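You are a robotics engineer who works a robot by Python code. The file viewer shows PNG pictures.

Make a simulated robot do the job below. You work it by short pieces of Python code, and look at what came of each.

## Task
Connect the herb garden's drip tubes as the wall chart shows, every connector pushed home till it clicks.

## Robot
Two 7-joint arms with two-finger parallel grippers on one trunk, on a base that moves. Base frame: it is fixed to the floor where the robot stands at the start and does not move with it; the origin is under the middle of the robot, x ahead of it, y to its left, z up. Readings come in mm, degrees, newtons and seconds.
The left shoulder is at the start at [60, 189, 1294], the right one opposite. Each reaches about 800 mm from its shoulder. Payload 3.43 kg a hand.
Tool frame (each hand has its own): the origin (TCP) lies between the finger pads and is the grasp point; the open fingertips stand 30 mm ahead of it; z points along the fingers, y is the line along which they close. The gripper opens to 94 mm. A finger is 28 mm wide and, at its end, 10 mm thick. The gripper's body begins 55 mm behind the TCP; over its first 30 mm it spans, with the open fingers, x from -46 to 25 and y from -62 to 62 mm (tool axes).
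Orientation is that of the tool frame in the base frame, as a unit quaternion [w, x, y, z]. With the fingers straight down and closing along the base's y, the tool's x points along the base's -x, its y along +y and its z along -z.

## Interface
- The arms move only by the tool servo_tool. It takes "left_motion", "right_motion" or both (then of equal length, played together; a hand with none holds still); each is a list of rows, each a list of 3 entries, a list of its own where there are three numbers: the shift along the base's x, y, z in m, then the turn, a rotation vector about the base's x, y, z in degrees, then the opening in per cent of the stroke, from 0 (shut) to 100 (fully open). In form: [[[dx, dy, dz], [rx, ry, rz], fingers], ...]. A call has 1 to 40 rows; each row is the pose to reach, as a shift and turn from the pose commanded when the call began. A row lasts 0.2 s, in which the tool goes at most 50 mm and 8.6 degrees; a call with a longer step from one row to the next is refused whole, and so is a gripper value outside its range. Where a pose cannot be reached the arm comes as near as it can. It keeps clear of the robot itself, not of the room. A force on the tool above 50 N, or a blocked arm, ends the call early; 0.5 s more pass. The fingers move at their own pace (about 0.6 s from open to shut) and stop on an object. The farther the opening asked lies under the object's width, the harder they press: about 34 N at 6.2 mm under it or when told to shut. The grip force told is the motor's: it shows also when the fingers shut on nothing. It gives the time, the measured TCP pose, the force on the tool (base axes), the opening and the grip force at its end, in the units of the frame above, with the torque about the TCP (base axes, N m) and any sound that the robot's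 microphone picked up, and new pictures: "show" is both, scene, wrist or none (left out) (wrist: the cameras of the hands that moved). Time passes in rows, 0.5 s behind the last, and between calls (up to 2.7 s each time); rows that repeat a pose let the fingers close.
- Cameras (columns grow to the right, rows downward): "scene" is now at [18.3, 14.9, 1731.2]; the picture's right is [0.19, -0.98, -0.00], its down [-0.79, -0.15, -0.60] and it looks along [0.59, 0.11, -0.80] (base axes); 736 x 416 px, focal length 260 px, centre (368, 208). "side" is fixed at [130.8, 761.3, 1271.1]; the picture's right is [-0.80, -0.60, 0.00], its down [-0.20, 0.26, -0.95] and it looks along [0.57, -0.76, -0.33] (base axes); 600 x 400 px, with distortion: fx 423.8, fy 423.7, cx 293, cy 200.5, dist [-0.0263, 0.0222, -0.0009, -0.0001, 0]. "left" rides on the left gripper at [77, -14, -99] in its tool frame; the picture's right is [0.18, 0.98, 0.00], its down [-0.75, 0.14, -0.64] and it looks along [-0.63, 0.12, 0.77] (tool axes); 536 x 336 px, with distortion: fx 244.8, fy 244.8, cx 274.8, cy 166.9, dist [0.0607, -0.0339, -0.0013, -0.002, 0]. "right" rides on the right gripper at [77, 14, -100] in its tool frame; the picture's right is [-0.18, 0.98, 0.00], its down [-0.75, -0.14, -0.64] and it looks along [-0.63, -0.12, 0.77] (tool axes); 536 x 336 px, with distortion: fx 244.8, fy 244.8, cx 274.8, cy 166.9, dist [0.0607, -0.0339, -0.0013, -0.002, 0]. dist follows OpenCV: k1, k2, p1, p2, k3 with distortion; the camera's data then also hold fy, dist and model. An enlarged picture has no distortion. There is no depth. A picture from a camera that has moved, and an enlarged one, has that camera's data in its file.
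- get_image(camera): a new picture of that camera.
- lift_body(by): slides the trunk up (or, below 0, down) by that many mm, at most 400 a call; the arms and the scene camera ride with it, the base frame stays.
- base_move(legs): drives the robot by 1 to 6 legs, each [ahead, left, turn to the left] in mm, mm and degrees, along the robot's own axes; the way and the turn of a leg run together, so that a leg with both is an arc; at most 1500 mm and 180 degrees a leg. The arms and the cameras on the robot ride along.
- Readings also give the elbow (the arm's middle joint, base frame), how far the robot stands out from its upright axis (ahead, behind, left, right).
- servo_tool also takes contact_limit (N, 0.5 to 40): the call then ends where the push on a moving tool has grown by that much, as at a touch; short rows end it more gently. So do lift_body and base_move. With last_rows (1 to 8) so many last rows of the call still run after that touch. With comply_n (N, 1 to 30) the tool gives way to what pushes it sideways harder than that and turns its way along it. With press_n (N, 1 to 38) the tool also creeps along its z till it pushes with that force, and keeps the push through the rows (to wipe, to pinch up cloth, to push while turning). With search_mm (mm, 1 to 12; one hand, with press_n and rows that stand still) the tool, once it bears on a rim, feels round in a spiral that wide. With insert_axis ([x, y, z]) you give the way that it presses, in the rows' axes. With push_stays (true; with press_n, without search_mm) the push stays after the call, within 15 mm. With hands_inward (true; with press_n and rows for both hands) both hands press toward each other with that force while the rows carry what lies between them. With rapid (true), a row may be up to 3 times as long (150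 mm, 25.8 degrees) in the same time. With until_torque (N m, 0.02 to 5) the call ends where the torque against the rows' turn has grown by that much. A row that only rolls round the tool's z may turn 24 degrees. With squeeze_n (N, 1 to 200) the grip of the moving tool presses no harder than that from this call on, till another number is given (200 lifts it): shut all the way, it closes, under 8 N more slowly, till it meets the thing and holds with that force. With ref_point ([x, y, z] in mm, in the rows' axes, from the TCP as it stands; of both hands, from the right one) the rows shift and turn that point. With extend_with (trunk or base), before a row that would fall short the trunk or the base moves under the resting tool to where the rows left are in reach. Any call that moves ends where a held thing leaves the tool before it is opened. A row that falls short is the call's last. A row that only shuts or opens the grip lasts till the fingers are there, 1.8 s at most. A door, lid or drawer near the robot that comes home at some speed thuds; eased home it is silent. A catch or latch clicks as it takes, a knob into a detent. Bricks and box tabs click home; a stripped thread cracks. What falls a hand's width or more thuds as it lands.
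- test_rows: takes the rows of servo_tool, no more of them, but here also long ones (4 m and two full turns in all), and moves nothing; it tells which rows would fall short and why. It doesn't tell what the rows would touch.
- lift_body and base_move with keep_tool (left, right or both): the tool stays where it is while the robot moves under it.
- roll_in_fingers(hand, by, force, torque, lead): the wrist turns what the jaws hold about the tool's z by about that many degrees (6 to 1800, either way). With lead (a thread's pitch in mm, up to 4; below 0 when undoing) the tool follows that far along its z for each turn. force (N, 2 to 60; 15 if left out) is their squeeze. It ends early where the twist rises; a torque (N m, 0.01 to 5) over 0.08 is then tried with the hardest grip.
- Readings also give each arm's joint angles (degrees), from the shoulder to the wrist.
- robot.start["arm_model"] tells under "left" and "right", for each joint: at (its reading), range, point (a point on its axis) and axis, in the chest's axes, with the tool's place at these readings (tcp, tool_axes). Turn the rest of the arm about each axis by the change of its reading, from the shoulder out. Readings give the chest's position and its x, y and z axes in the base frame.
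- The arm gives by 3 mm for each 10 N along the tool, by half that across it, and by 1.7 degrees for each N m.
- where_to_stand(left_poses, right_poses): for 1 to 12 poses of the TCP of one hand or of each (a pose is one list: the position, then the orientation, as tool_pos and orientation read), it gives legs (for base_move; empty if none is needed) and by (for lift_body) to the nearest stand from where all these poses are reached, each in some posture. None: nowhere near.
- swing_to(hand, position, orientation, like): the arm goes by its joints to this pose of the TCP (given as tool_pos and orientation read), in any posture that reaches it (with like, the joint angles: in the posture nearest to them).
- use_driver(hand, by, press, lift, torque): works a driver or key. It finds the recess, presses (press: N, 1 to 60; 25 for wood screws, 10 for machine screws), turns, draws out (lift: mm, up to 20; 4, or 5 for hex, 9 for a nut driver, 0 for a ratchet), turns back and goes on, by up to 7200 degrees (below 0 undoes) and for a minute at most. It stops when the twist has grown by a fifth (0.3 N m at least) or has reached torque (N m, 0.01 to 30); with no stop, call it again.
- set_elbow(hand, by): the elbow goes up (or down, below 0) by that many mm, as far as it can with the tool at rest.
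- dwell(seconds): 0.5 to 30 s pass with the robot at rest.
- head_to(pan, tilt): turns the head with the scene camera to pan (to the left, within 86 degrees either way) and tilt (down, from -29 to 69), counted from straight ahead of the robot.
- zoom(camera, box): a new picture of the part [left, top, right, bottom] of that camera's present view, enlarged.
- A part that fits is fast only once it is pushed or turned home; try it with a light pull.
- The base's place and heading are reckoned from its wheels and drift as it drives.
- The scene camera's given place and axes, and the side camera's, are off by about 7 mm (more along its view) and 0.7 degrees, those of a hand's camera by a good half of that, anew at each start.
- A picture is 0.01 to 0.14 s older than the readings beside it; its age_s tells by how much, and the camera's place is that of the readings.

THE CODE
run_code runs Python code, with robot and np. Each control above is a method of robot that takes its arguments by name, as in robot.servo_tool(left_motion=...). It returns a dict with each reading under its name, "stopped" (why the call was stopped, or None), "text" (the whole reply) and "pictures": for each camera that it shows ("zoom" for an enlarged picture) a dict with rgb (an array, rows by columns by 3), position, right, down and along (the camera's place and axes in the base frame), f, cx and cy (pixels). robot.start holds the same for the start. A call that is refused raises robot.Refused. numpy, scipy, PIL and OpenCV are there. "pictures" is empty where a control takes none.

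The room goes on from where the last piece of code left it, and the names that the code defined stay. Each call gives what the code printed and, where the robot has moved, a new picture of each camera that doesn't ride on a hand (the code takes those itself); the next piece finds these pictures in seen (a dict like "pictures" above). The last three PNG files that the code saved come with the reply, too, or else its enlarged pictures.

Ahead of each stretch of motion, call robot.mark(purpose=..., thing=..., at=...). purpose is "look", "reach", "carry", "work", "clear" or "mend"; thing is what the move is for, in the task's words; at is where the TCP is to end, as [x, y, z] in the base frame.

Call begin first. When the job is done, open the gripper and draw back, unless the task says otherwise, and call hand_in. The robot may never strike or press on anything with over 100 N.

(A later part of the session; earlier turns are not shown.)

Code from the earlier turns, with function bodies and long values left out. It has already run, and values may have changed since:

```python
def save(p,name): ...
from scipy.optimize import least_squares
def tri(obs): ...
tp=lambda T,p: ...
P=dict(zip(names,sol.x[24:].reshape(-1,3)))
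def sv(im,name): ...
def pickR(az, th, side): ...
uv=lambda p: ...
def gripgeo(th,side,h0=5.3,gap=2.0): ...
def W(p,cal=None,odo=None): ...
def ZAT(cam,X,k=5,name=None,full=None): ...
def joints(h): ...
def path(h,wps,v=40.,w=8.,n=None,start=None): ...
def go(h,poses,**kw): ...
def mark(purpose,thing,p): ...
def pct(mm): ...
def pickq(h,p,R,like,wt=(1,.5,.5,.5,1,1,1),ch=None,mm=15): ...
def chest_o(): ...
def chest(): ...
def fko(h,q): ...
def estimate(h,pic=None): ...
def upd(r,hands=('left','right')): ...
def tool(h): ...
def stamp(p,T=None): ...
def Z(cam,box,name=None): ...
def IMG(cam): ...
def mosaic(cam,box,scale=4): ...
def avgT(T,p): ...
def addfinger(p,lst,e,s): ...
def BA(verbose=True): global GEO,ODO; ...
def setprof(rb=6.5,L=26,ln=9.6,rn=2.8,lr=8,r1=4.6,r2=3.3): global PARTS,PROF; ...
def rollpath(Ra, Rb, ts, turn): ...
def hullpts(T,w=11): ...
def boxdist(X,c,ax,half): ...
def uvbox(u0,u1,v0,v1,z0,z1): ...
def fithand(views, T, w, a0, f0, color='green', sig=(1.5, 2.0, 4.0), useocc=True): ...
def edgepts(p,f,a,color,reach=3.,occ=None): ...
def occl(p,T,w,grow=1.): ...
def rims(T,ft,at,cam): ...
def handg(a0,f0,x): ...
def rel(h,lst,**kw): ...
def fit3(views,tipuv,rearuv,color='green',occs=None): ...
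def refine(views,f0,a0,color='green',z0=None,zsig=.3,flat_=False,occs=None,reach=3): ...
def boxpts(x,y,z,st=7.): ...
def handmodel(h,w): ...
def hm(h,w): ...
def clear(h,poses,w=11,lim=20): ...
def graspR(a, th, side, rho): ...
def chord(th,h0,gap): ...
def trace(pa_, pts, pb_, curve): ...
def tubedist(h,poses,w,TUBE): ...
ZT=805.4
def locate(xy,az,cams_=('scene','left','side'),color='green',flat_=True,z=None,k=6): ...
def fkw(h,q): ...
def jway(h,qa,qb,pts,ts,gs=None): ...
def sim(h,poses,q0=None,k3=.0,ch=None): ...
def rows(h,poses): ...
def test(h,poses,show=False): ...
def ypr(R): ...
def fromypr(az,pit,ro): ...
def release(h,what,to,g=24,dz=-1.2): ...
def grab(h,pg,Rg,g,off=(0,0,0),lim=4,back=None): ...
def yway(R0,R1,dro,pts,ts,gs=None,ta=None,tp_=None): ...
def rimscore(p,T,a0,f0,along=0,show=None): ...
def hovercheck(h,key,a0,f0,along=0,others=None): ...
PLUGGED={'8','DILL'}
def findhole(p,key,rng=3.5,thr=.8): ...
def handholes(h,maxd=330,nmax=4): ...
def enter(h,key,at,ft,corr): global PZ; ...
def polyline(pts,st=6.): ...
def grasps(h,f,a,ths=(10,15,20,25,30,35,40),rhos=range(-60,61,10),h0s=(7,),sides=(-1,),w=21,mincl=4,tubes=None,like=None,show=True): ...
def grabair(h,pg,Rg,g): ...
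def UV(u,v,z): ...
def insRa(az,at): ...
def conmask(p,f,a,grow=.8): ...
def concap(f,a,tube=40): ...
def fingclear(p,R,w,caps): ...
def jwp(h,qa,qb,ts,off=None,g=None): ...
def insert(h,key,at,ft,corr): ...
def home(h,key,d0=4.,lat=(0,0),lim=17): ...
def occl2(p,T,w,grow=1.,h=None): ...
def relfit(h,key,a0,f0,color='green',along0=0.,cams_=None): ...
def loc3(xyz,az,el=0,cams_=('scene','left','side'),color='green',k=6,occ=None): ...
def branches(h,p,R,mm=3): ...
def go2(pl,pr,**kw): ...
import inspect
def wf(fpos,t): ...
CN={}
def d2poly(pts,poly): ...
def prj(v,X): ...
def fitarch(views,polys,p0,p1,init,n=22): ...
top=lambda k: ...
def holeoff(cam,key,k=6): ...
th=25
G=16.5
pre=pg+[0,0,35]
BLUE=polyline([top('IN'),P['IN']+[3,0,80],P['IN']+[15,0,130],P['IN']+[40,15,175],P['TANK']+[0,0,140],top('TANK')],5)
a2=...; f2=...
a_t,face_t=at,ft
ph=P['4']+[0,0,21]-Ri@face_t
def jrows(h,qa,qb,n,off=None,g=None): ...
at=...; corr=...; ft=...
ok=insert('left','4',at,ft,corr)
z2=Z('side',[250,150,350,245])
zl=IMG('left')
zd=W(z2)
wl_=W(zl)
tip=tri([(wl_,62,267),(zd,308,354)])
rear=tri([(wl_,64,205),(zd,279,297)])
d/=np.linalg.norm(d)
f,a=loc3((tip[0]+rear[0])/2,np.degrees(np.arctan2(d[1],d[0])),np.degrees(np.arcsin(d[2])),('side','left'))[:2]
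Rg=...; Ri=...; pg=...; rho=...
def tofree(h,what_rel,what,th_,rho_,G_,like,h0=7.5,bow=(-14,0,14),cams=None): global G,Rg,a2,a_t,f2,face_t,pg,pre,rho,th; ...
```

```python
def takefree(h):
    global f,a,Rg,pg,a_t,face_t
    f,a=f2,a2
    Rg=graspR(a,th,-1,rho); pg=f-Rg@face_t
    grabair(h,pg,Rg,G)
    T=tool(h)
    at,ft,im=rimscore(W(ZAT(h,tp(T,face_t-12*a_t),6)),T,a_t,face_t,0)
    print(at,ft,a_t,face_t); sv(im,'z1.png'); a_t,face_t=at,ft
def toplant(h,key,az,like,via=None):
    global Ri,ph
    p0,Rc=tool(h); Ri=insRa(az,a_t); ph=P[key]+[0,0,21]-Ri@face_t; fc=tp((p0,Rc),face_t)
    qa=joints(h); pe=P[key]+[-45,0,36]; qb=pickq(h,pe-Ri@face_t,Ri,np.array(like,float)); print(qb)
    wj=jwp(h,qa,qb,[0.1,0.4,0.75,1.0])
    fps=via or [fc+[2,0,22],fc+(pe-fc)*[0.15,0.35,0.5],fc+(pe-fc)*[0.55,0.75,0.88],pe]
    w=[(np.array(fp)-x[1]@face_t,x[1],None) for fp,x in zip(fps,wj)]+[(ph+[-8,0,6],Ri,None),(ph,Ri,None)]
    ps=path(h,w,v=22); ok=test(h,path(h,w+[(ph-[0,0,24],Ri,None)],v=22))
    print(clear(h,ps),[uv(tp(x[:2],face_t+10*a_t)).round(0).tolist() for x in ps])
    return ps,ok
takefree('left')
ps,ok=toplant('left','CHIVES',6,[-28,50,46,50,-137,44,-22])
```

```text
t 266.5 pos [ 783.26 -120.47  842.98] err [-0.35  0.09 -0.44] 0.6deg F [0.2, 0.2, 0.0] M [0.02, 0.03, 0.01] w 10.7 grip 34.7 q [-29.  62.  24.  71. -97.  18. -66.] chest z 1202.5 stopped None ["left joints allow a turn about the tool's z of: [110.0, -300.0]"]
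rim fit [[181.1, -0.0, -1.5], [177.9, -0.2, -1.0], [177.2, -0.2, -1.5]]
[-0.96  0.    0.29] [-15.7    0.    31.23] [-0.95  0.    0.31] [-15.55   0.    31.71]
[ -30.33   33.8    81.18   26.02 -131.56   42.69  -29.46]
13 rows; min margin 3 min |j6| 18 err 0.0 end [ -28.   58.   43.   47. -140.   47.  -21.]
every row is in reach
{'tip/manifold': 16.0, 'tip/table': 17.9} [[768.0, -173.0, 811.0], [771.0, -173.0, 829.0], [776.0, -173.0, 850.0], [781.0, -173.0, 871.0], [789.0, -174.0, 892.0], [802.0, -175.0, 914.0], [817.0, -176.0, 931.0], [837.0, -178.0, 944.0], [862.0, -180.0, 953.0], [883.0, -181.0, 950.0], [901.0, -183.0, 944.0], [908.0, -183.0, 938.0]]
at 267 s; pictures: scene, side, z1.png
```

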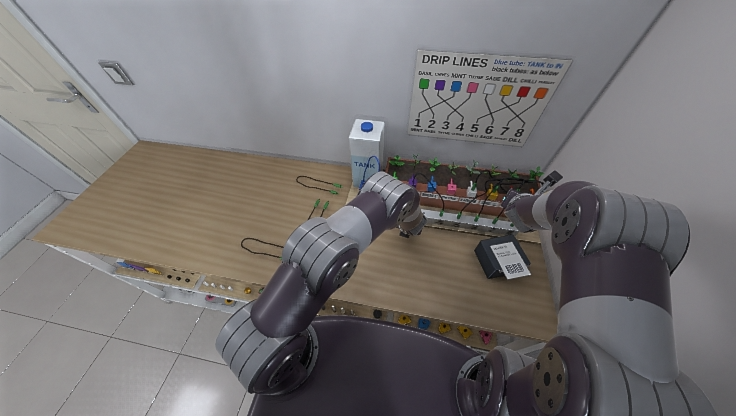

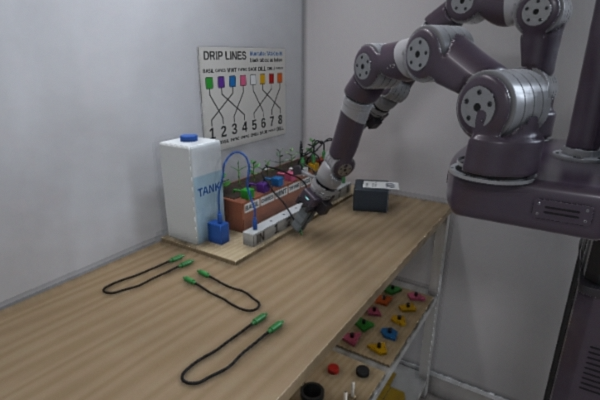

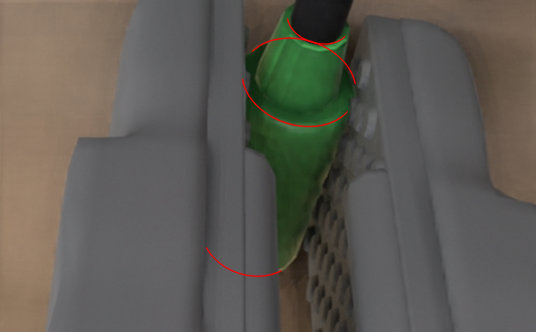

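```python
mark('carry','free end of the tube from port 4 to CHIVES',ph)
r=go('left',ps)
at,ft,corr=relfit('left','CHIVES',a_t,face_t)
print(at,ft,corr)
```

```text
t 269.3 pos [ 892.44 -116.85  971.29] err [-1.5   0.59 -0.53] 0.4deg F [0.4, -1.1, -0.6] M [0.01, 0.01, 0.0] w 10.7 grip 33.7 q [ -28.   53.   46.   49. -140.   47.  -21.] chest z 1203.5 stopped None ["left joints allow a turn about the tool's z of: [150.0, -210.0]"]
rim fit [[203.0, 0.3, 3.5], [202.7, 0.1, 3.0], [202.1, -0.0, 0.5]]
holes [('BASIL', [-1.3, -1.2]), ('MINT', [-1.5, -1.3])] views [('side', True, 61), ('scene', True, 33), ('right', False, 34)]
tool corr [-0.77 -0.24 -1.96] [-0.05 -0.01 -0.02] along -0.3 | tip-hole [-0.37  0.4   8.86] axis [ 0.06  0.   -1.  ]
[-0.94  0.    0.34] [-15.05   0.    32.18] [-0.77 -0.28 -1.96]
at 269 s; pictures: scene, side, z1.png
```

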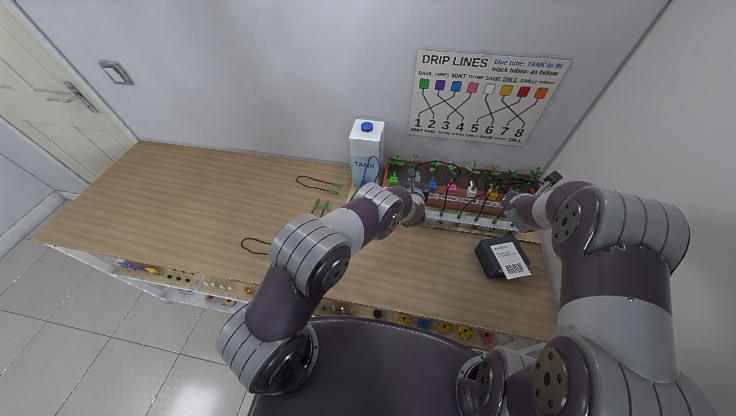

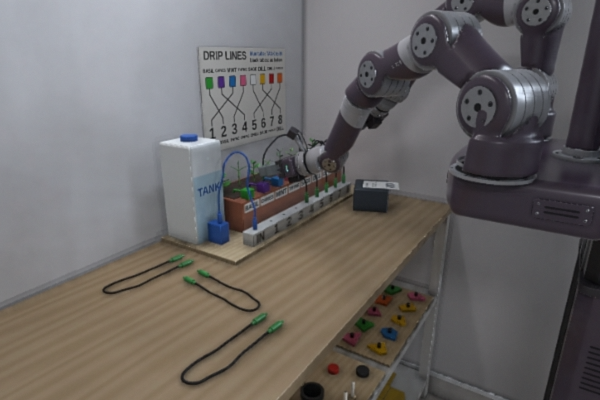

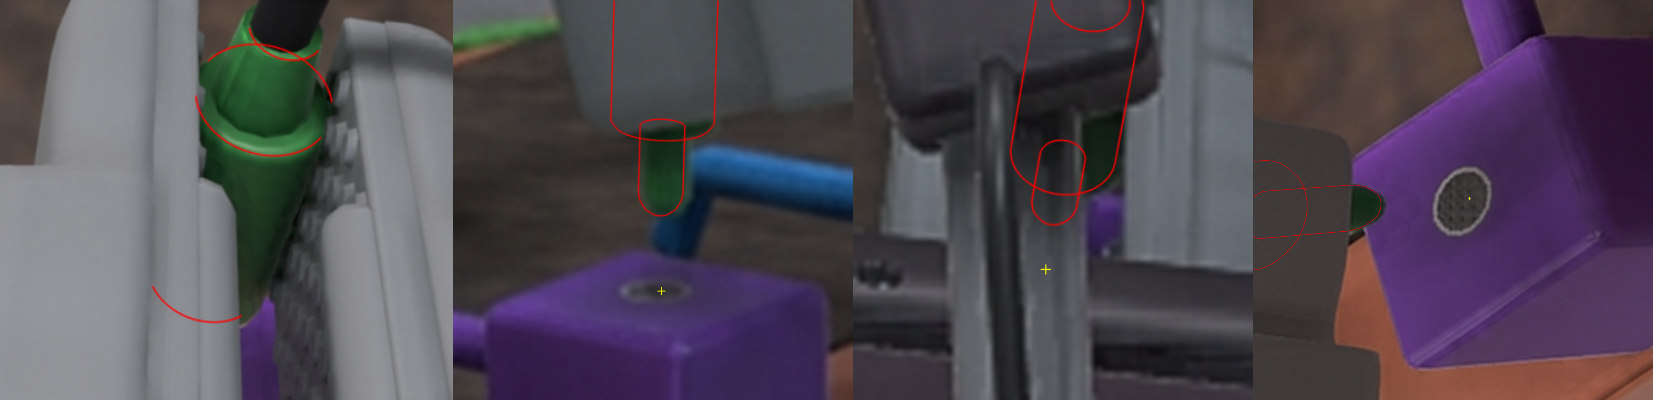

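```python
mark('work','black tube into CHIVES',tool('left')[0]-[0,0,20])
ok=insert('left','CHIVES',at,ft,corr+np.array([-0.4,-0.3,0]))
print(ok,PLUGGED)
z1=Z('scene',[230,165,480,285]); save(z1,'s.png')
```

```text
t 271.0 pos [ 895.3  -116.33  963.96] err [-0.21  0.47  3.94] 0.5deg F [-0.3, 1.6, -1.1] M [0.09, 0.01, 0.05] w 10.7 grip 33.5 q [ -27.   54.   44.   49. -137.   42.  -24.] chest z 1203.5 stopped stopped in row 6 (left hand): the force on the tool changed by as much as was asked; the commanded pose now lies on the row's line, as far along as the tool got ["left joints allow a turn about the tool's z of: [150.0, -220.0]", "stopped in row 6 (left hand): the force on the tool changed by as much as was asked; the commanded pose now lies on the row's line, as far along as the tool got"]
depth 0.1
None {'PARSLEY', '4', 'DILL', 'SAGE', '5', '6', '7', 'TANK', 'CHILLI', '8', 'IN'}
at 271 s; pictures: scene, side, s.png
```

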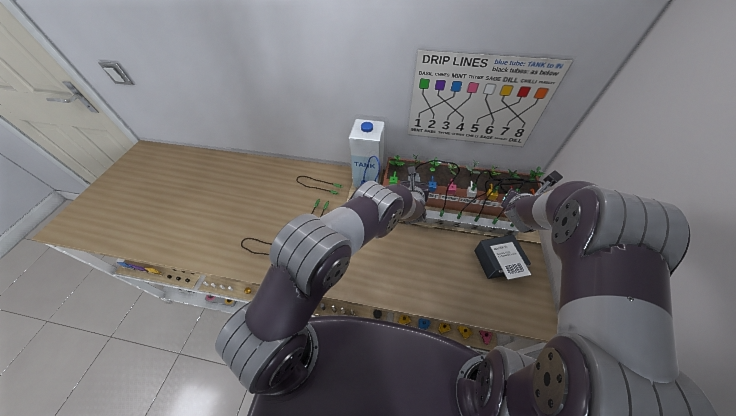

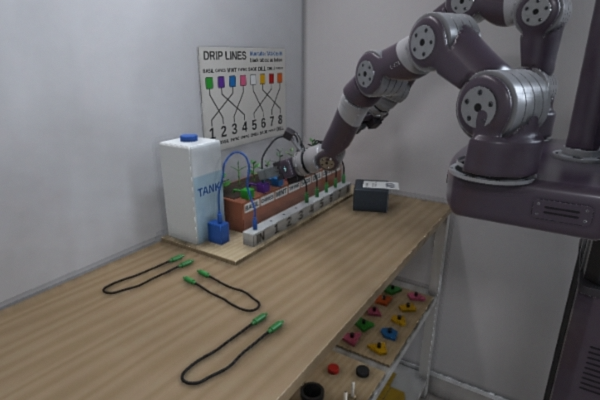

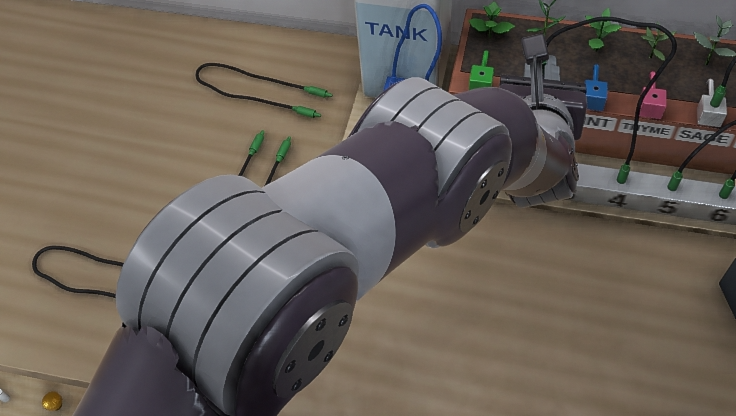

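```python
c=P['CHIVES']+[0,0,4]
v1=ZAT('side',c,14); v2=ZAT('right',c,7)
```

```text
at 271 s; pictures: 1164_zoom.png, 1166_zoom.png
```

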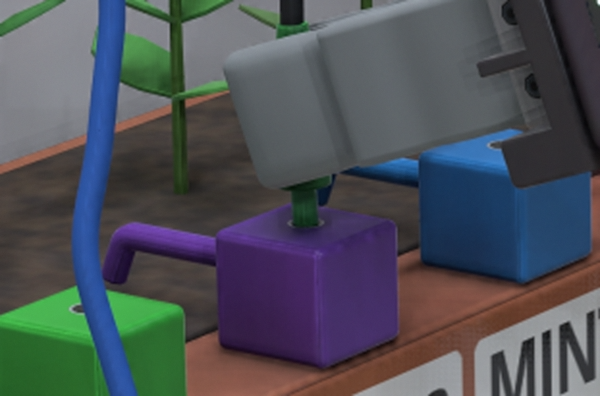

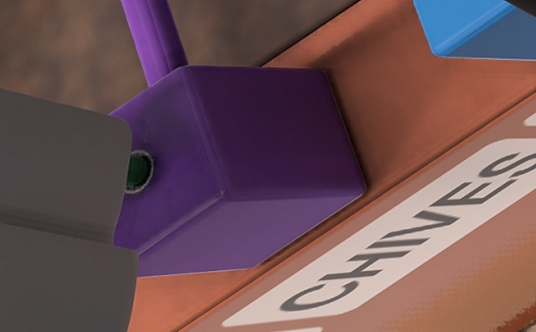

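```python
ok=home('left','CHIVES',d0=1.0)
print(ok,PLUGGED)
```

```text
t 273.0 pos [ 896.01 -116.9   954.59]  F [-5.0, 4.8, 11.2] M [0.2, -0.15, 0.15] w 10.7 grip 34.4 q [ -28.   56.   43.   47. -137.   43.  -23.] chest z 1202.5 stopped None ["left joints allow a turn about the tool's z of: [150.0, -210.0]", 'heard: snap']
depth 9.4
t 273.9 pos [ 895.91 -116.55  955.3 ]  F [-1.6, 1.5, -6.5] M [0.03, 0.21, 0.03] w 10.7 grip 33.8 q [ -27.   55.   44.   48. -137.   42.  -24.] chest z 1202.5 stopped None ["left joints allow a turn about the tool's z of: [150.0, -210.0]"]
pull: moved 0.7 mean F [-1.91, 2.02, -4.65]
True {'PARSLEY', '4', 'DILL', 'SAGE', '5', '6', 'CHIVES', '7', 'TANK', 'CHILLI', '8', 'IN'}
at 274 s; pictures: scene, side, z1.png
```

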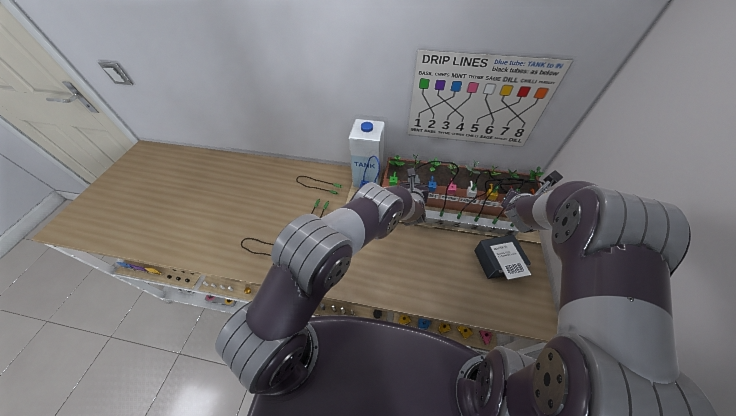

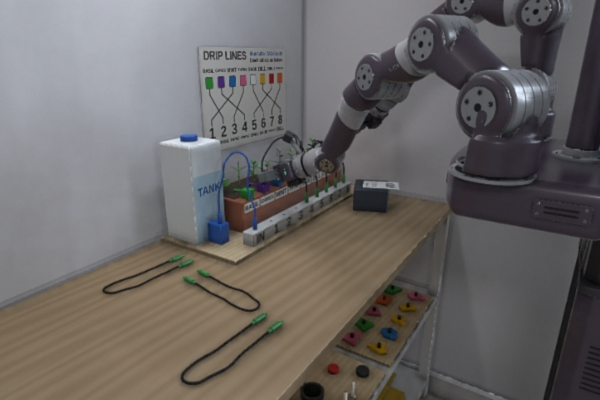

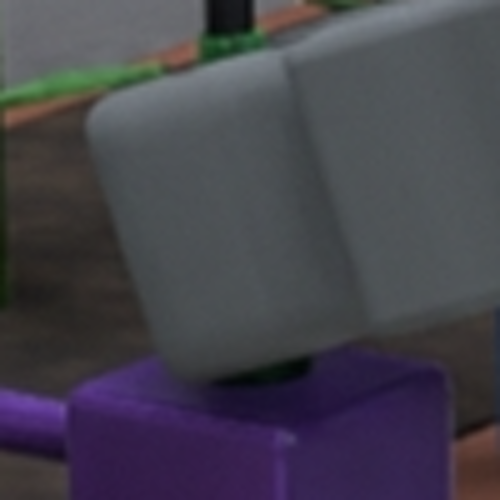

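```python
f,a=CN['C1']; azM=np.degrees(np.arctan2(a[1],a[0])); f=np.array([f[0],f[1],ZT])
th=25; G=19
a_t,face_t=gripgeo(th,-1,5.2,2); Rg=pickR(azM,th,-1); pg=f-Rg@face_t; pre=pg+[0,0,35]
p0,Rc=tool('left'); p1=p0-Rc[:,2]*30; p2=p0-Rc[:,2]*90+[0,8,10]
qa=pickq('left',p2,Rc,joints('left')); 
for j3 in (0,20,40):
    print(pickq('left',pre+[0,0,30],Rg,np.array([41,56,j3,70,-156,-50,28.]),wt=(1,.5,3,.5,.2,.2,.2),mm=3))
qb=pickq('left',pre+[0,0,30],Rg,np.array([41,56,20,70,-156,-50,28.]),mm=3); print(qa,qb)
wj=jwp('left',qa,qb,[0.2,0.4,0.6,0.8,1.0])
for x in wj: print(x[0].round(0),ypr(x[1]).round(0),round(float(tubedist('left',[x],18,BLUE))))
print(r.keys())
```

```text
[  40.8    58.29   11.59   83.12 -155.37  -47.49   26.6 ]
[  40.8    53.65   21.45   76.4  -155.92  -48.85   27.43]
[  40.8    45.16   40.92   60.92 -157.37  -52.98   29.73]
[ -32.3    22.57   83.37   39.55 -130.01   42.91  -27.62] [  40.8    53.65   21.45   76.4  -155.92  -48.85   27.43]
[837. -26. 953.] [  8.  37. 168.] 14
[824.  70. 915.] [  8.  53. 151.] 25
[774. 159. 891.] [ -3.  68. 123.] 109
[696. 230. 885.] [-50.  75.  58.] 214
[601. 276. 898.] [-88.  65.   0.] 319
dict_keys(['stopped', 'text', 'clock', 'left_tool_pos', 'left_orientation', 'left_ft_force', 'left_moment', 'left_width', 'left_finger_force', 'left_joint angles', 'left_elbow', 'right_tool_pos', 'right_orientation', 'right_ft_force', 'right_moment', 'right_width', 'right_finger_force', 'right_joint angles', 'right_elbow', "left joints allow a turn about the tool's z of", 'trunk travel left (down, up)', 'robot x, y, heading', 'stands out', 'chest position', 'chest axes', 'head pan, tilt', 'pictures'])
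at 274 s; pictures: none, as the robot has not moved
```

```python
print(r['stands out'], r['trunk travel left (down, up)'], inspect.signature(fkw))
def wway(h,qa,qb,pts,ts,g=None):
    out=[]; qa=np.array(qa,float); qb=np.array(qb,float)
    for p_,t in zip(pts,ts):
        q0=qa+(qb-qa)*t
        def F(x):
            q=q0.copy(); q[[0,1,3]]=x[:3]; q[2]=x[3]; return np.r_[fkw(h,q)[0]-p_,0.3*(x[3]-q0[2])]
        s=least_squares(F,np.r_[q0[[0,1,3]],q0[2]]); q=q0.copy(); q[[0,1,3]]=s.x[:3]; q[2]=s.x[3]
        out.append((np.array(p_,float),fkw(h,q)[1],g))
    return out
ts=np.linspace(0,1,9)[1:]; pe=pre+[0,0,30]
pts=[p2+(pe-p2)*t+np.array([-18,-8,14])*np.sin(np.pi*t) for t in ts]
wm=wway('left',qa,qb,pts,ts,pct(G)); wm[-1]=(pe,Rg,pct(G))
w=[(p1,Rc,pct(G)),(p2,Rc,pct(G))]+wm+[(pre,Rg,pct(G))]
ps=path('left',w,v=34); ok=test('left',ps+[(pg,Rg,pct(G))],True); print(clear('left',ps,G),[round(float(tubedist('left',[x],18,BLUE))) for x in ps])
```

```text
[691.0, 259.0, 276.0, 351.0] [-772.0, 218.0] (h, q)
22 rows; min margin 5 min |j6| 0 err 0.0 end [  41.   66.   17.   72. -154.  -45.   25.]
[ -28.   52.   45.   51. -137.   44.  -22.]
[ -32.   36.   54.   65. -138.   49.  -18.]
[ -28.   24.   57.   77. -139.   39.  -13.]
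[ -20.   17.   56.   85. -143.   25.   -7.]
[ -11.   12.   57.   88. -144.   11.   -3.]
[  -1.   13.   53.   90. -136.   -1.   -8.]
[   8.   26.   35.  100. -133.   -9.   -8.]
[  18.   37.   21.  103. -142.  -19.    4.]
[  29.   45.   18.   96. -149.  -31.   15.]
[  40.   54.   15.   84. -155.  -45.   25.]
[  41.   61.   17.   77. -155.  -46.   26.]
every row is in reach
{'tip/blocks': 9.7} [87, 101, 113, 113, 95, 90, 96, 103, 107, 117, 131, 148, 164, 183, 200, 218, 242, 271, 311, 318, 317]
at 274 s; pictures: scene, side
```

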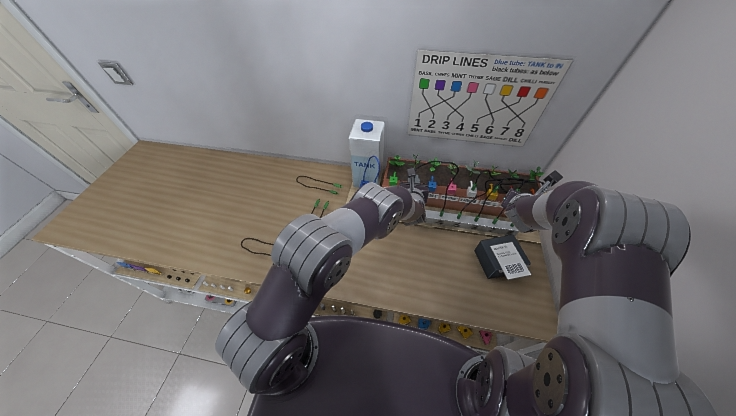

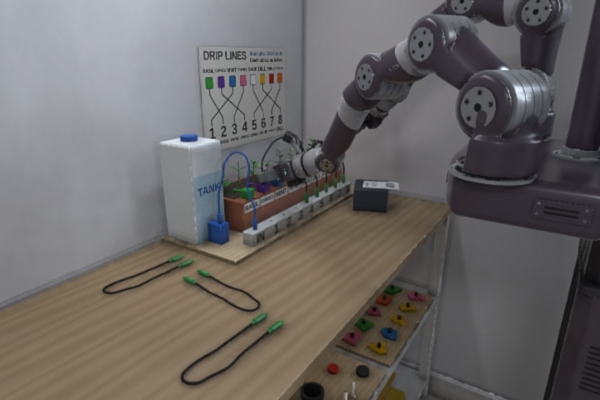

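```python
release('left','black tube',p1,g=G)
mark('reach','black tube for port 2',pg)
r=go('left',path('left',w,v=34))
f2,a2=locate(f[:2]-13*a[:2],azM,('scene','left','side'))[:2]
print(f2-f,np.degrees(np.arctan2(a2[1],a2[0]))-azM)
z1=Z('scene',[340,145,500,235]); save(z1,'s.png')
```

```text
t 274.7 pos [ 896.3  -117.53  958.02]  F [0.5, -0.7, 0.0] M [0.02, -0.02, 0.03] w 18.5 grip 0.1 q [ -28.   55.   44.   48. -137.   42.  -24.] chest z 1202.7 stopped None ["left joints allow a turn about the tool's z of: [150.0, -210.0]"]
t 280.0 pos [600.34 276.4  868.01] err [-0.47  0.48 -0.29] 0.3deg F [0.0, 0.5, 0.6] M [-0.03, 0.02, -0.01] w 18.5 grip 0.0 q [  41.   56.   25.   72. -155.  -47.   27.] chest z 1203.6 stopped None ["left joints allow a turn about the tool's z of: [200.0, -140.0]"]
face [601.35 248.43 805.44] axis [-0. -1.  0.] az -90.2 el 0.1 shifts [[-0.4, -0.2], [0.1, -0.1], [0.2, -0.3]] n [120, 107, 120] err 0.07
[-0.3  -0.13  0.04] -1.9286008996297
at 280 s; pictures: scene, side, fit.png, s.png
```

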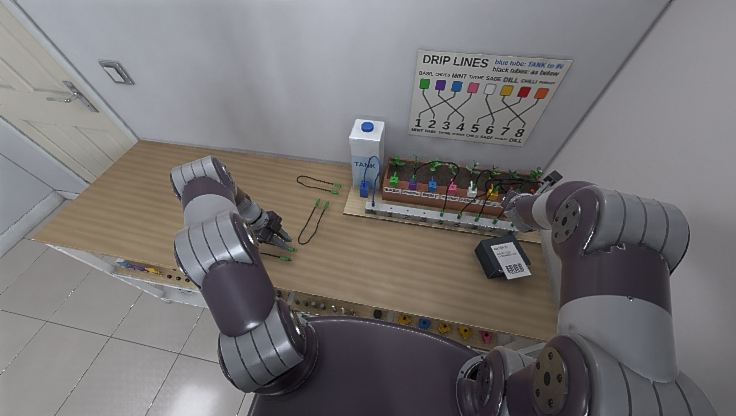

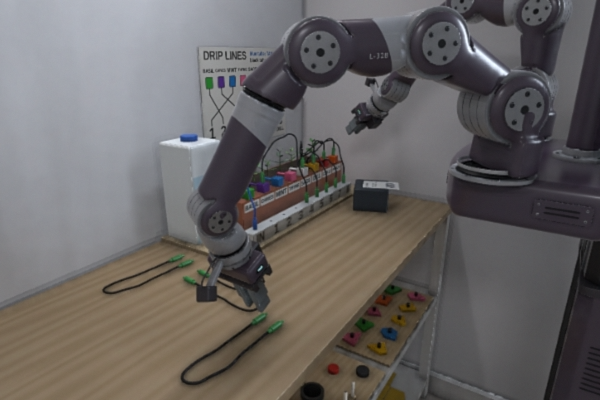

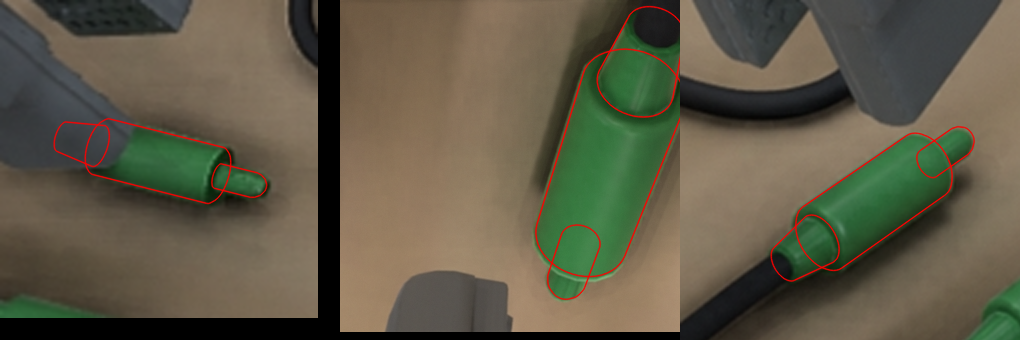

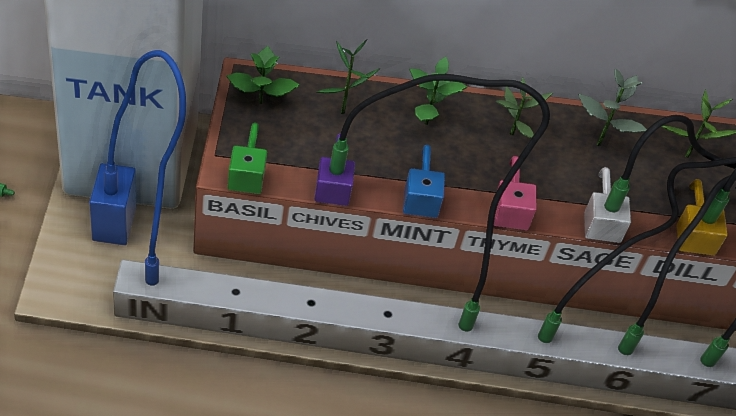

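```python
def taketable(h,G_,off=0.0,daz=0.0):
    global f,azM,Rg,pg,a_t,face_t
    f=np.array([f2[0],f2[1],ZT]); azM=np.degrees(np.arctan2(a2[1],a2[0]))+daz
    Rg=pickR(azM,th,-1); pg=f-Rg@face_t+off*Rg[:,1]
    grab(h,pg,Rg,G_)
    T=tool(h)
    at,ft,im=rimscore(W(ZAT(h,tp(T,face_t-12*a_t),6)),T,a_t,face_t,0)
    print(at,ft,a_t,face_t); sv(im,'z1.png'); a_t,face_t=at,ft
taketable('left',G)
p0,R0_=tool('left'); q1=pickq('left',p0+[0,0,16],R0_,joints('left'),mm=3)
for az in (5,10,15,20):
    Ri=insRa(az,a_t); ph=P['2']+[0,0,21]-Ri@face_t; print(az,branches('left',ph-[0,0,21],Ri))
pb=np.array([672,-25,1072.]); Rb=fromypr(14,41,180); print(branches('left',pb,Rb))
qb=pickq('left',pb,Rb,np.array([-28,5,45,108,-135,33,-22.])); print(qb)
pts=np.array([(602,272,890),(606,262,950),(614,235,1010),(628,185,1055),(645,120,1078),(660,50,1082),pb])
wm=wway('left',q1,qb,pts,[0.09,0.22,0.38,0.55,0.71,0.86,1.0]); wm[-1]=(pb,Rb,None)
w=[(p0+[0,0,16],R0_,None)]+wm
ps=path('left',w,v=30); ok=test('left',ps,True); print([ypr(x[1]).round(0).tolist() for x in wm])
```

```text
t 282.5 pos [602.39 276.5  833.65] err [0.96 0.71 0.35] 0.1deg F [-1.2, 0.8, 1.3] M [0.16, 0.01, 0.01] w 18.5 grip 0.0 q [  40.   63.   24.   66. -156.  -47.   25.] chest z 1203.6 stopped stopped in row 9 (left hand): the force on the tool changed by as much as was asked; the commanded pose now lies on the row's line, as far along as the tool got ["left joints allow a turn about the tool's z of: [200.0, -140.0]", "stopped in row 9 (left hand): the force on the tool changed by as much as was asked; the commanded pose now lies on the row's line, as far along as the tool got"]
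rim fit [[203.1, 0.1, 0.0], [202.4, 0.1, -0.5], [200.3, 0.3, 0.0]]
[-0.91  0.    0.42] [-12.98   0.    36.91] [-0.91  0.    0.42] [-13.01   0.    36.86]
5 [[-31, 52, 71, 30, 44, -44, 160], [-31, 58, 49, 54, -141, 51, -12]]
10 [[-34, 56, 59, 41, 51, -48, 160], [-34, 59, 51, 50, -131, 50, -17]]
15 [[-36, 61, 50, 45, 58, -50, 158], [-36, 61, 50, 45, -122, 50, -22]]
20 [[-37, 63, 48, 42, 68, -52, 152], [-37, 63, 48, 42, -112, 52, -28]]
[[-28, -2, 48, 112, 55, -34, 157], [-28, -2, 48, 112, -125, 34, -23]]
[ -28.12    1.22   43.97  115.31 -126.59   35.16  -20.8 ]
17 rows; min margin 7 min |j6| 2 err 0.0 end [ -28.   -0.   46.  114. -126.   35.  -22.]
[  40.   61.   24.   68. -156.  -48.   26.]
[  39.   45.   27.   82. -153.  -38.   20.]
[  36.   30.   30.   95. -149.  -27.   14.]
[  29.   16.   31.  107. -144.  -15.    6.]
[  19.    4.   34.  116. -135.   -2.   -5.]
[   6.   -5.   41.  117. -130.    8.  -12.]
[  -7.   -8.   44.  117. -129.   18.  -15.]
[ -20.   -4.   45.  116. -127.   28.  -19.]
[ -28.   -0.   46.  114. -126.   35.  -22.]
every row is in reach
[[-81.0, 69.0, 11.0], [-52.0, 76.0, 44.0], [-2.0, 74.0, 102.0], [20.0, 65.0, 137.0], [21.0, 55.0, 154.0], [18.0, 48.0, 168.0], [14.0, 41.0, 180.0]]
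at 282 s; pictures: scene, side, z1.png
```

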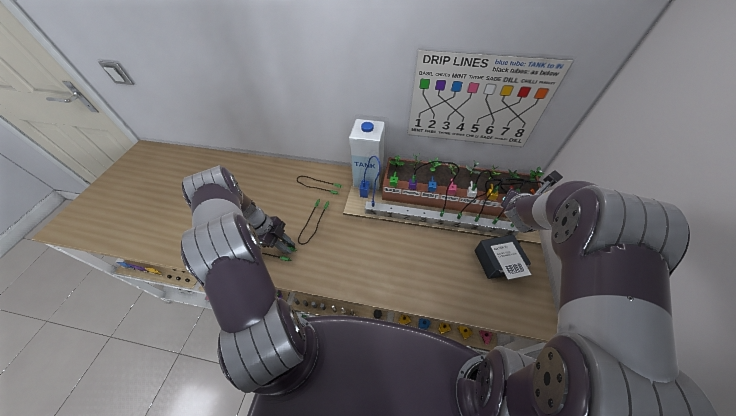

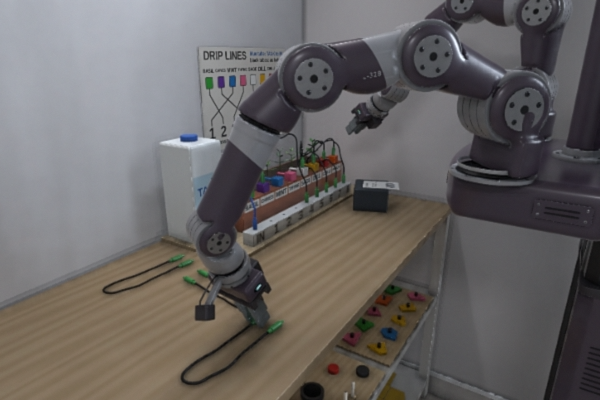

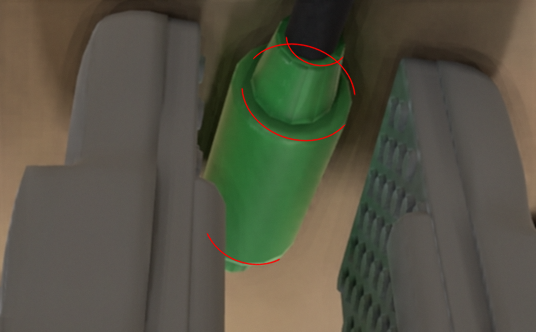

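```python
rel('left',[([0,0,0.3],0)])
T=tool('left')
at,ft,im=rimscore(W(ZAT('left',tp(T,face_t-12*a_t),6)),T,a_t,face_t,0)
print(at,ft); sv(im,'z1.png'); a_t,face_t=at,ft
```

```text
t 283.1 pos [602.18 276.29 834.84]  F [0.5, 0.2, -0.1] M [0.05, 0.01, 0.04] w 10.5 grip 34.0 q [  40.   63.   24.   67. -156.  -47.   25.] chest z 1203.6 stopped None ["left joints allow a turn about the tool's z of: [200.0, -140.0]"]
rim fit [[161.3, 0.3, -0.5], [160.7, 0.3, -1.0], [158.0, 0.1, -1.0]]
[-0.91  0.    0.41] [-12.97   0.    36.95]
at 283 s; pictures: scene, side, z1.png
```

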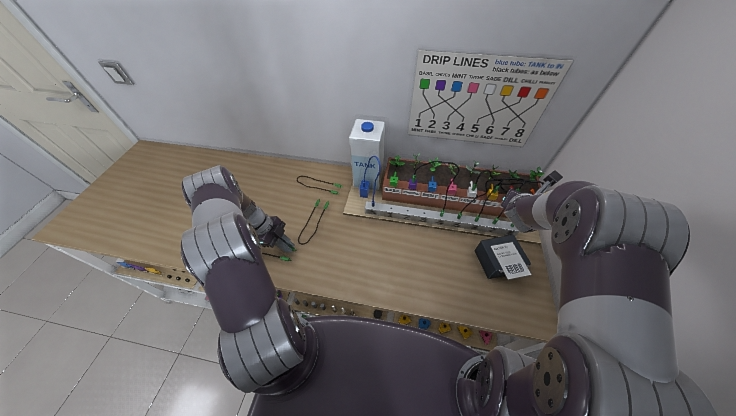

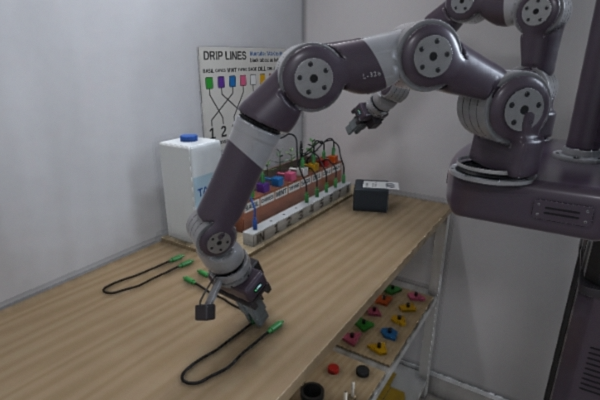

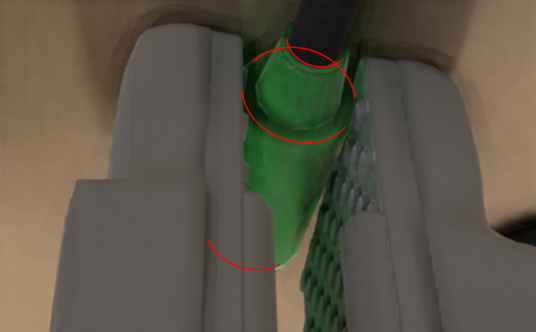

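```python
p0,R0_=tool('left'); q1=pickq('left',p0+[0,0,16],R0_,joints('left'),mm=3)
Ri=insRa(8,a_t); ph=P['2']+[0,0,21]-Ri@face_t
pb=np.array([672,-40,1075.]); Rb=fromypr(9,41,180)
qb=pickq('left',pb,Rb,np.array([-28,5,45,108,-135,33,-22.])); print(qb)
pts=np.array([(602,272,892),(605,264,958),(611,243,1030),(622,195,1088),(642,120,1108),(660,40,1098),pb])
wm=wway('left',q1,qb,pts,[0.09,0.22,0.38,0.55,0.71,0.86,1.0]); wm[-1]=(pb,Rb,None)
w=[(p0+[0,0,16],R0_,None)]+wm
ps=path('left',w,v=30); ok=test('left',ps)
if ok:
    mark('carry','black tube to port 2',ph)
    r=go('left',ps)
    z2=Z('side',[200,120,360,280]); zl=IMG('left'); save(z2,'s.png'); save(zl,'l.png')
```

```text
[ -28.72    1.3    42.62  116.58 -132.09   34.02  -19.16]
19 rows; min margin 4 min |j6| 1 err 0.1 end [ -29.   -0.   45.  115. -131.   33.  -20.]
every row is in reach
t 288.1 pos [ 673.37  -42.05 1073.54] err [ 1.37 -2.05 -1.46] 0.3deg F [0.0, -0.2, -0.1] M [-0.05, 0.0, 0.01] w 10.4 grip 34.3 q [ -29.    4.   40.  119. -134.   35.  -17.] chest z 1205.2 stopped None ["left joints allow a turn about the tool's z of: [160.0, -200.0]"]
at 290 s; pictures: scene, side, s.png, l.png
```

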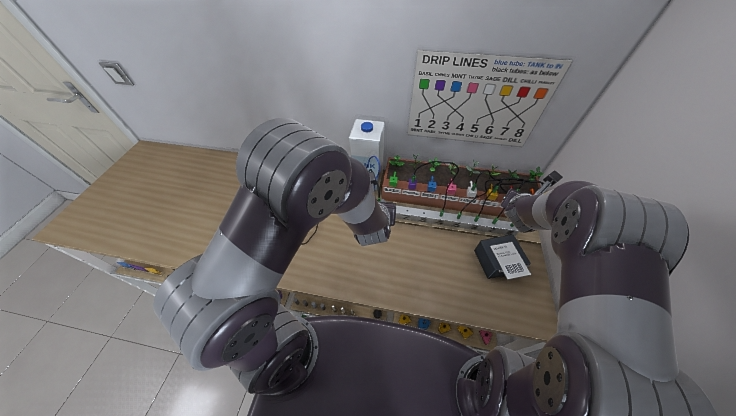

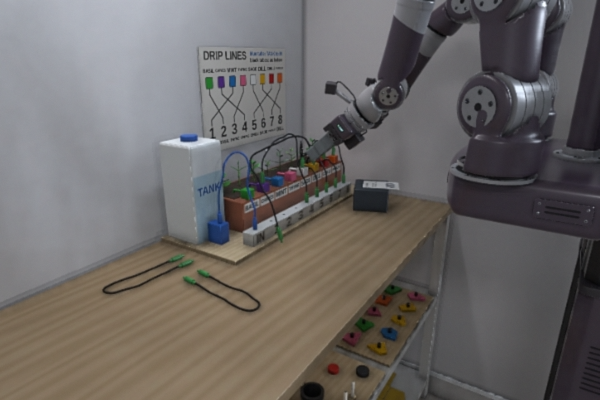

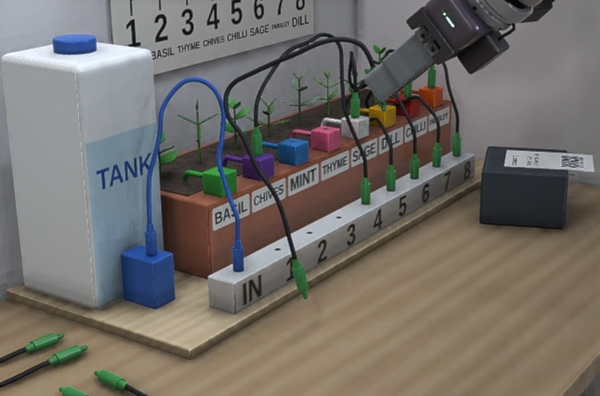

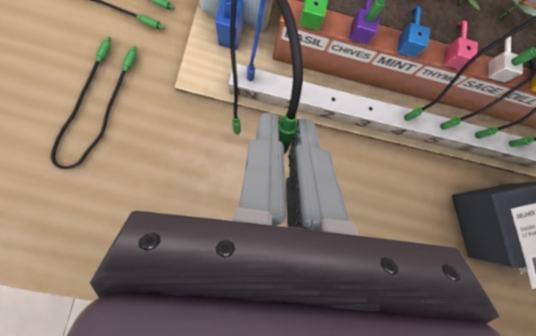

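```python
print(tri([(W(zl),237,134),(W(z2),306,299)]))
w1=[(np.array([678,-82,1062.]),fromypr(8,41,180),None),(np.array([686,-94,1030.]),fromypr(8,40,180),None),(np.array([730,-104,985.]),fromypr(8,35,180),None)]
w2=[(np.array([788,-114,934.]),fromypr(8,28,180),None),(ph+[-6,0,9],Ri,None),(ph,Ri,None)]
ps=path('left',w1+w2,v=22)
ok=test('left',path('left',w1+w2+[(ph-[0,0,24],Ri,None)],v=22))
if ok:
    r=go('left',ps)
    at,ft,corr=relfit('left','2',a_t,face_t)
    print(at,ft,corr)
```

```text
(array([747.31,  11.46, 835.94]), [1.1, 1.1])
15 rows; min margin 3 min |j6| 35 err 0.0 end [ -33.   60.   48.   52. -136.   51.  -14.]
every row is in reach
t 294.0 pos [ 814.62 -118.27  897.13] err [-0.97  1.84  2.2 ] 0.2deg F [-0.4, 0.1, 0.0] M [-0.04, 0.0, 0.02] w 10.5 grip 34.3 q [ -33.   56.   43.   64. -138.   53.  -12.] chest z 1200.6 stopped None ["left joints allow a turn about the tool's z of: [160.0, -210.0]"]
rim fit [[185.7, -0.2, -1.0], [184.4, -0.2, -1.5], [183.7, -0.0, -1.0]]
holes [('1', [-0.9, -1.9]), ('3', [-0.2, -1.8]), ('MINT', [0.2, -3.4])] views [('side', True, 58), ('scene', True, 0), ('right', False, 0)]
tool corr [-0.63 -0.92 -1.68] [ 0.02  0.02 -0.05] along 0.1 | tip-hole [-2.39  0.84 11.25] axis [-0.02 -0.   -1.  ]
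[-0.92  0.    0.39] [-13.24   0.    36.48] [-0.64 -0.93 -1.68]
at 294 s; pictures: scene, side, z1.png
```

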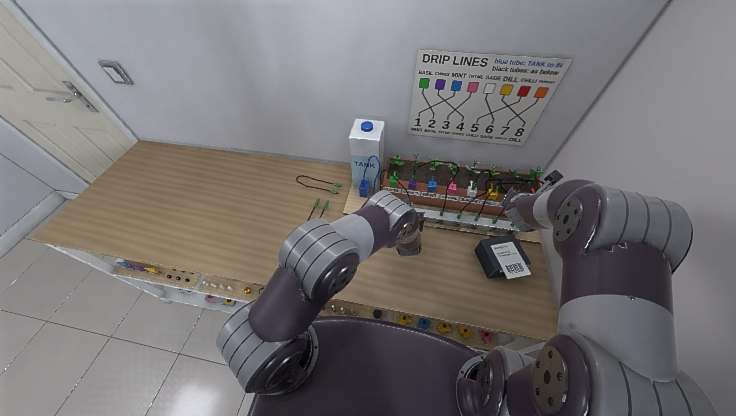

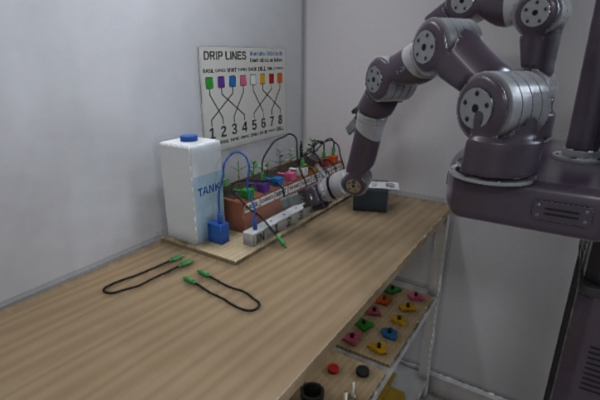

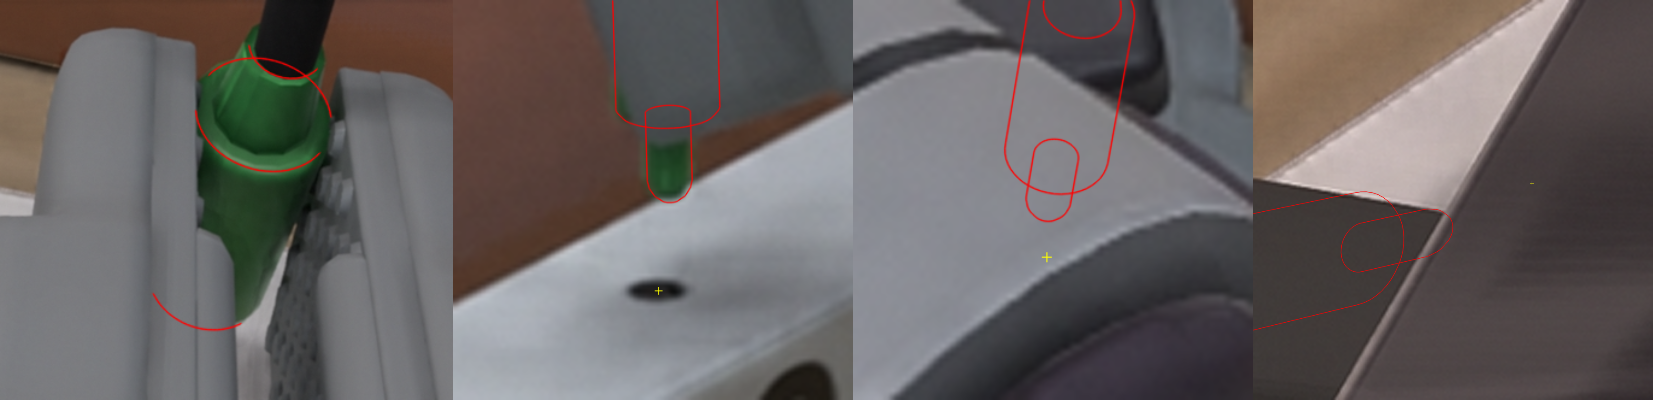

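```python
mark('work','black tube into port 2',tool('left')[0]-[0,0,22])
ok=insert('left','2',at,ft,corr)
print(ok,PLUGGED)
z2=Z('side',[230,160,330,260]); save(z2,'s.png'); zl=IMG('left'); save(zl,'l.png')
```

```text
t 295.9 pos [ 815.91 -119.56  881.88] err [-0.24 -0.42  0.62] 0.3deg F [-1.0, 2.7, 3.8] M [0.1, -0.07, 0.08] w 10.4 grip 34.7 q [ -33.   56.   56.   47. -135.   51.  -16.] chest z 1200.8 stopped None ["left joints allow a turn about the tool's z of: [160.0, -200.0]"]
depth 3.4
t 297.9 pos [ 816.5  -119.72  874.22]  F [-2.1, 3.6, 14.2] M [0.14, -0.3, 0.08] w 10.4 grip 34.0 q [ -33.   57.   58.   43. -135.   52.  -16.] chest z 1200.1 stopped None ["left joints allow a turn about the tool's z of: [160.0, -200.0]", 'heard: snap']
depth 11.0
t 298.8 pos [ 816.34 -118.76  875.62]  F [1.1, 0.3, -5.1] M [0.01, 0.11, 0.01] w 10.4 grip 34.0 q [ -33.   55.   58.   44. -135.   50.  -17.] chest z 1198.7 stopped None ["left joints allow a turn about the tool's z of: [160.0, -200.0]"]
pull: moved 1.4 mean F [1.47, -0.05, -4.31]
True {'PARSLEY', '4', 'DILL', 'SAGE', '5', '6', 'CHIVES', '7', 'TANK', 'CHILLI', '8', 'IN', '2'}
at 299 s; pictures: scene, side, z1.png, s.png, l.png
```

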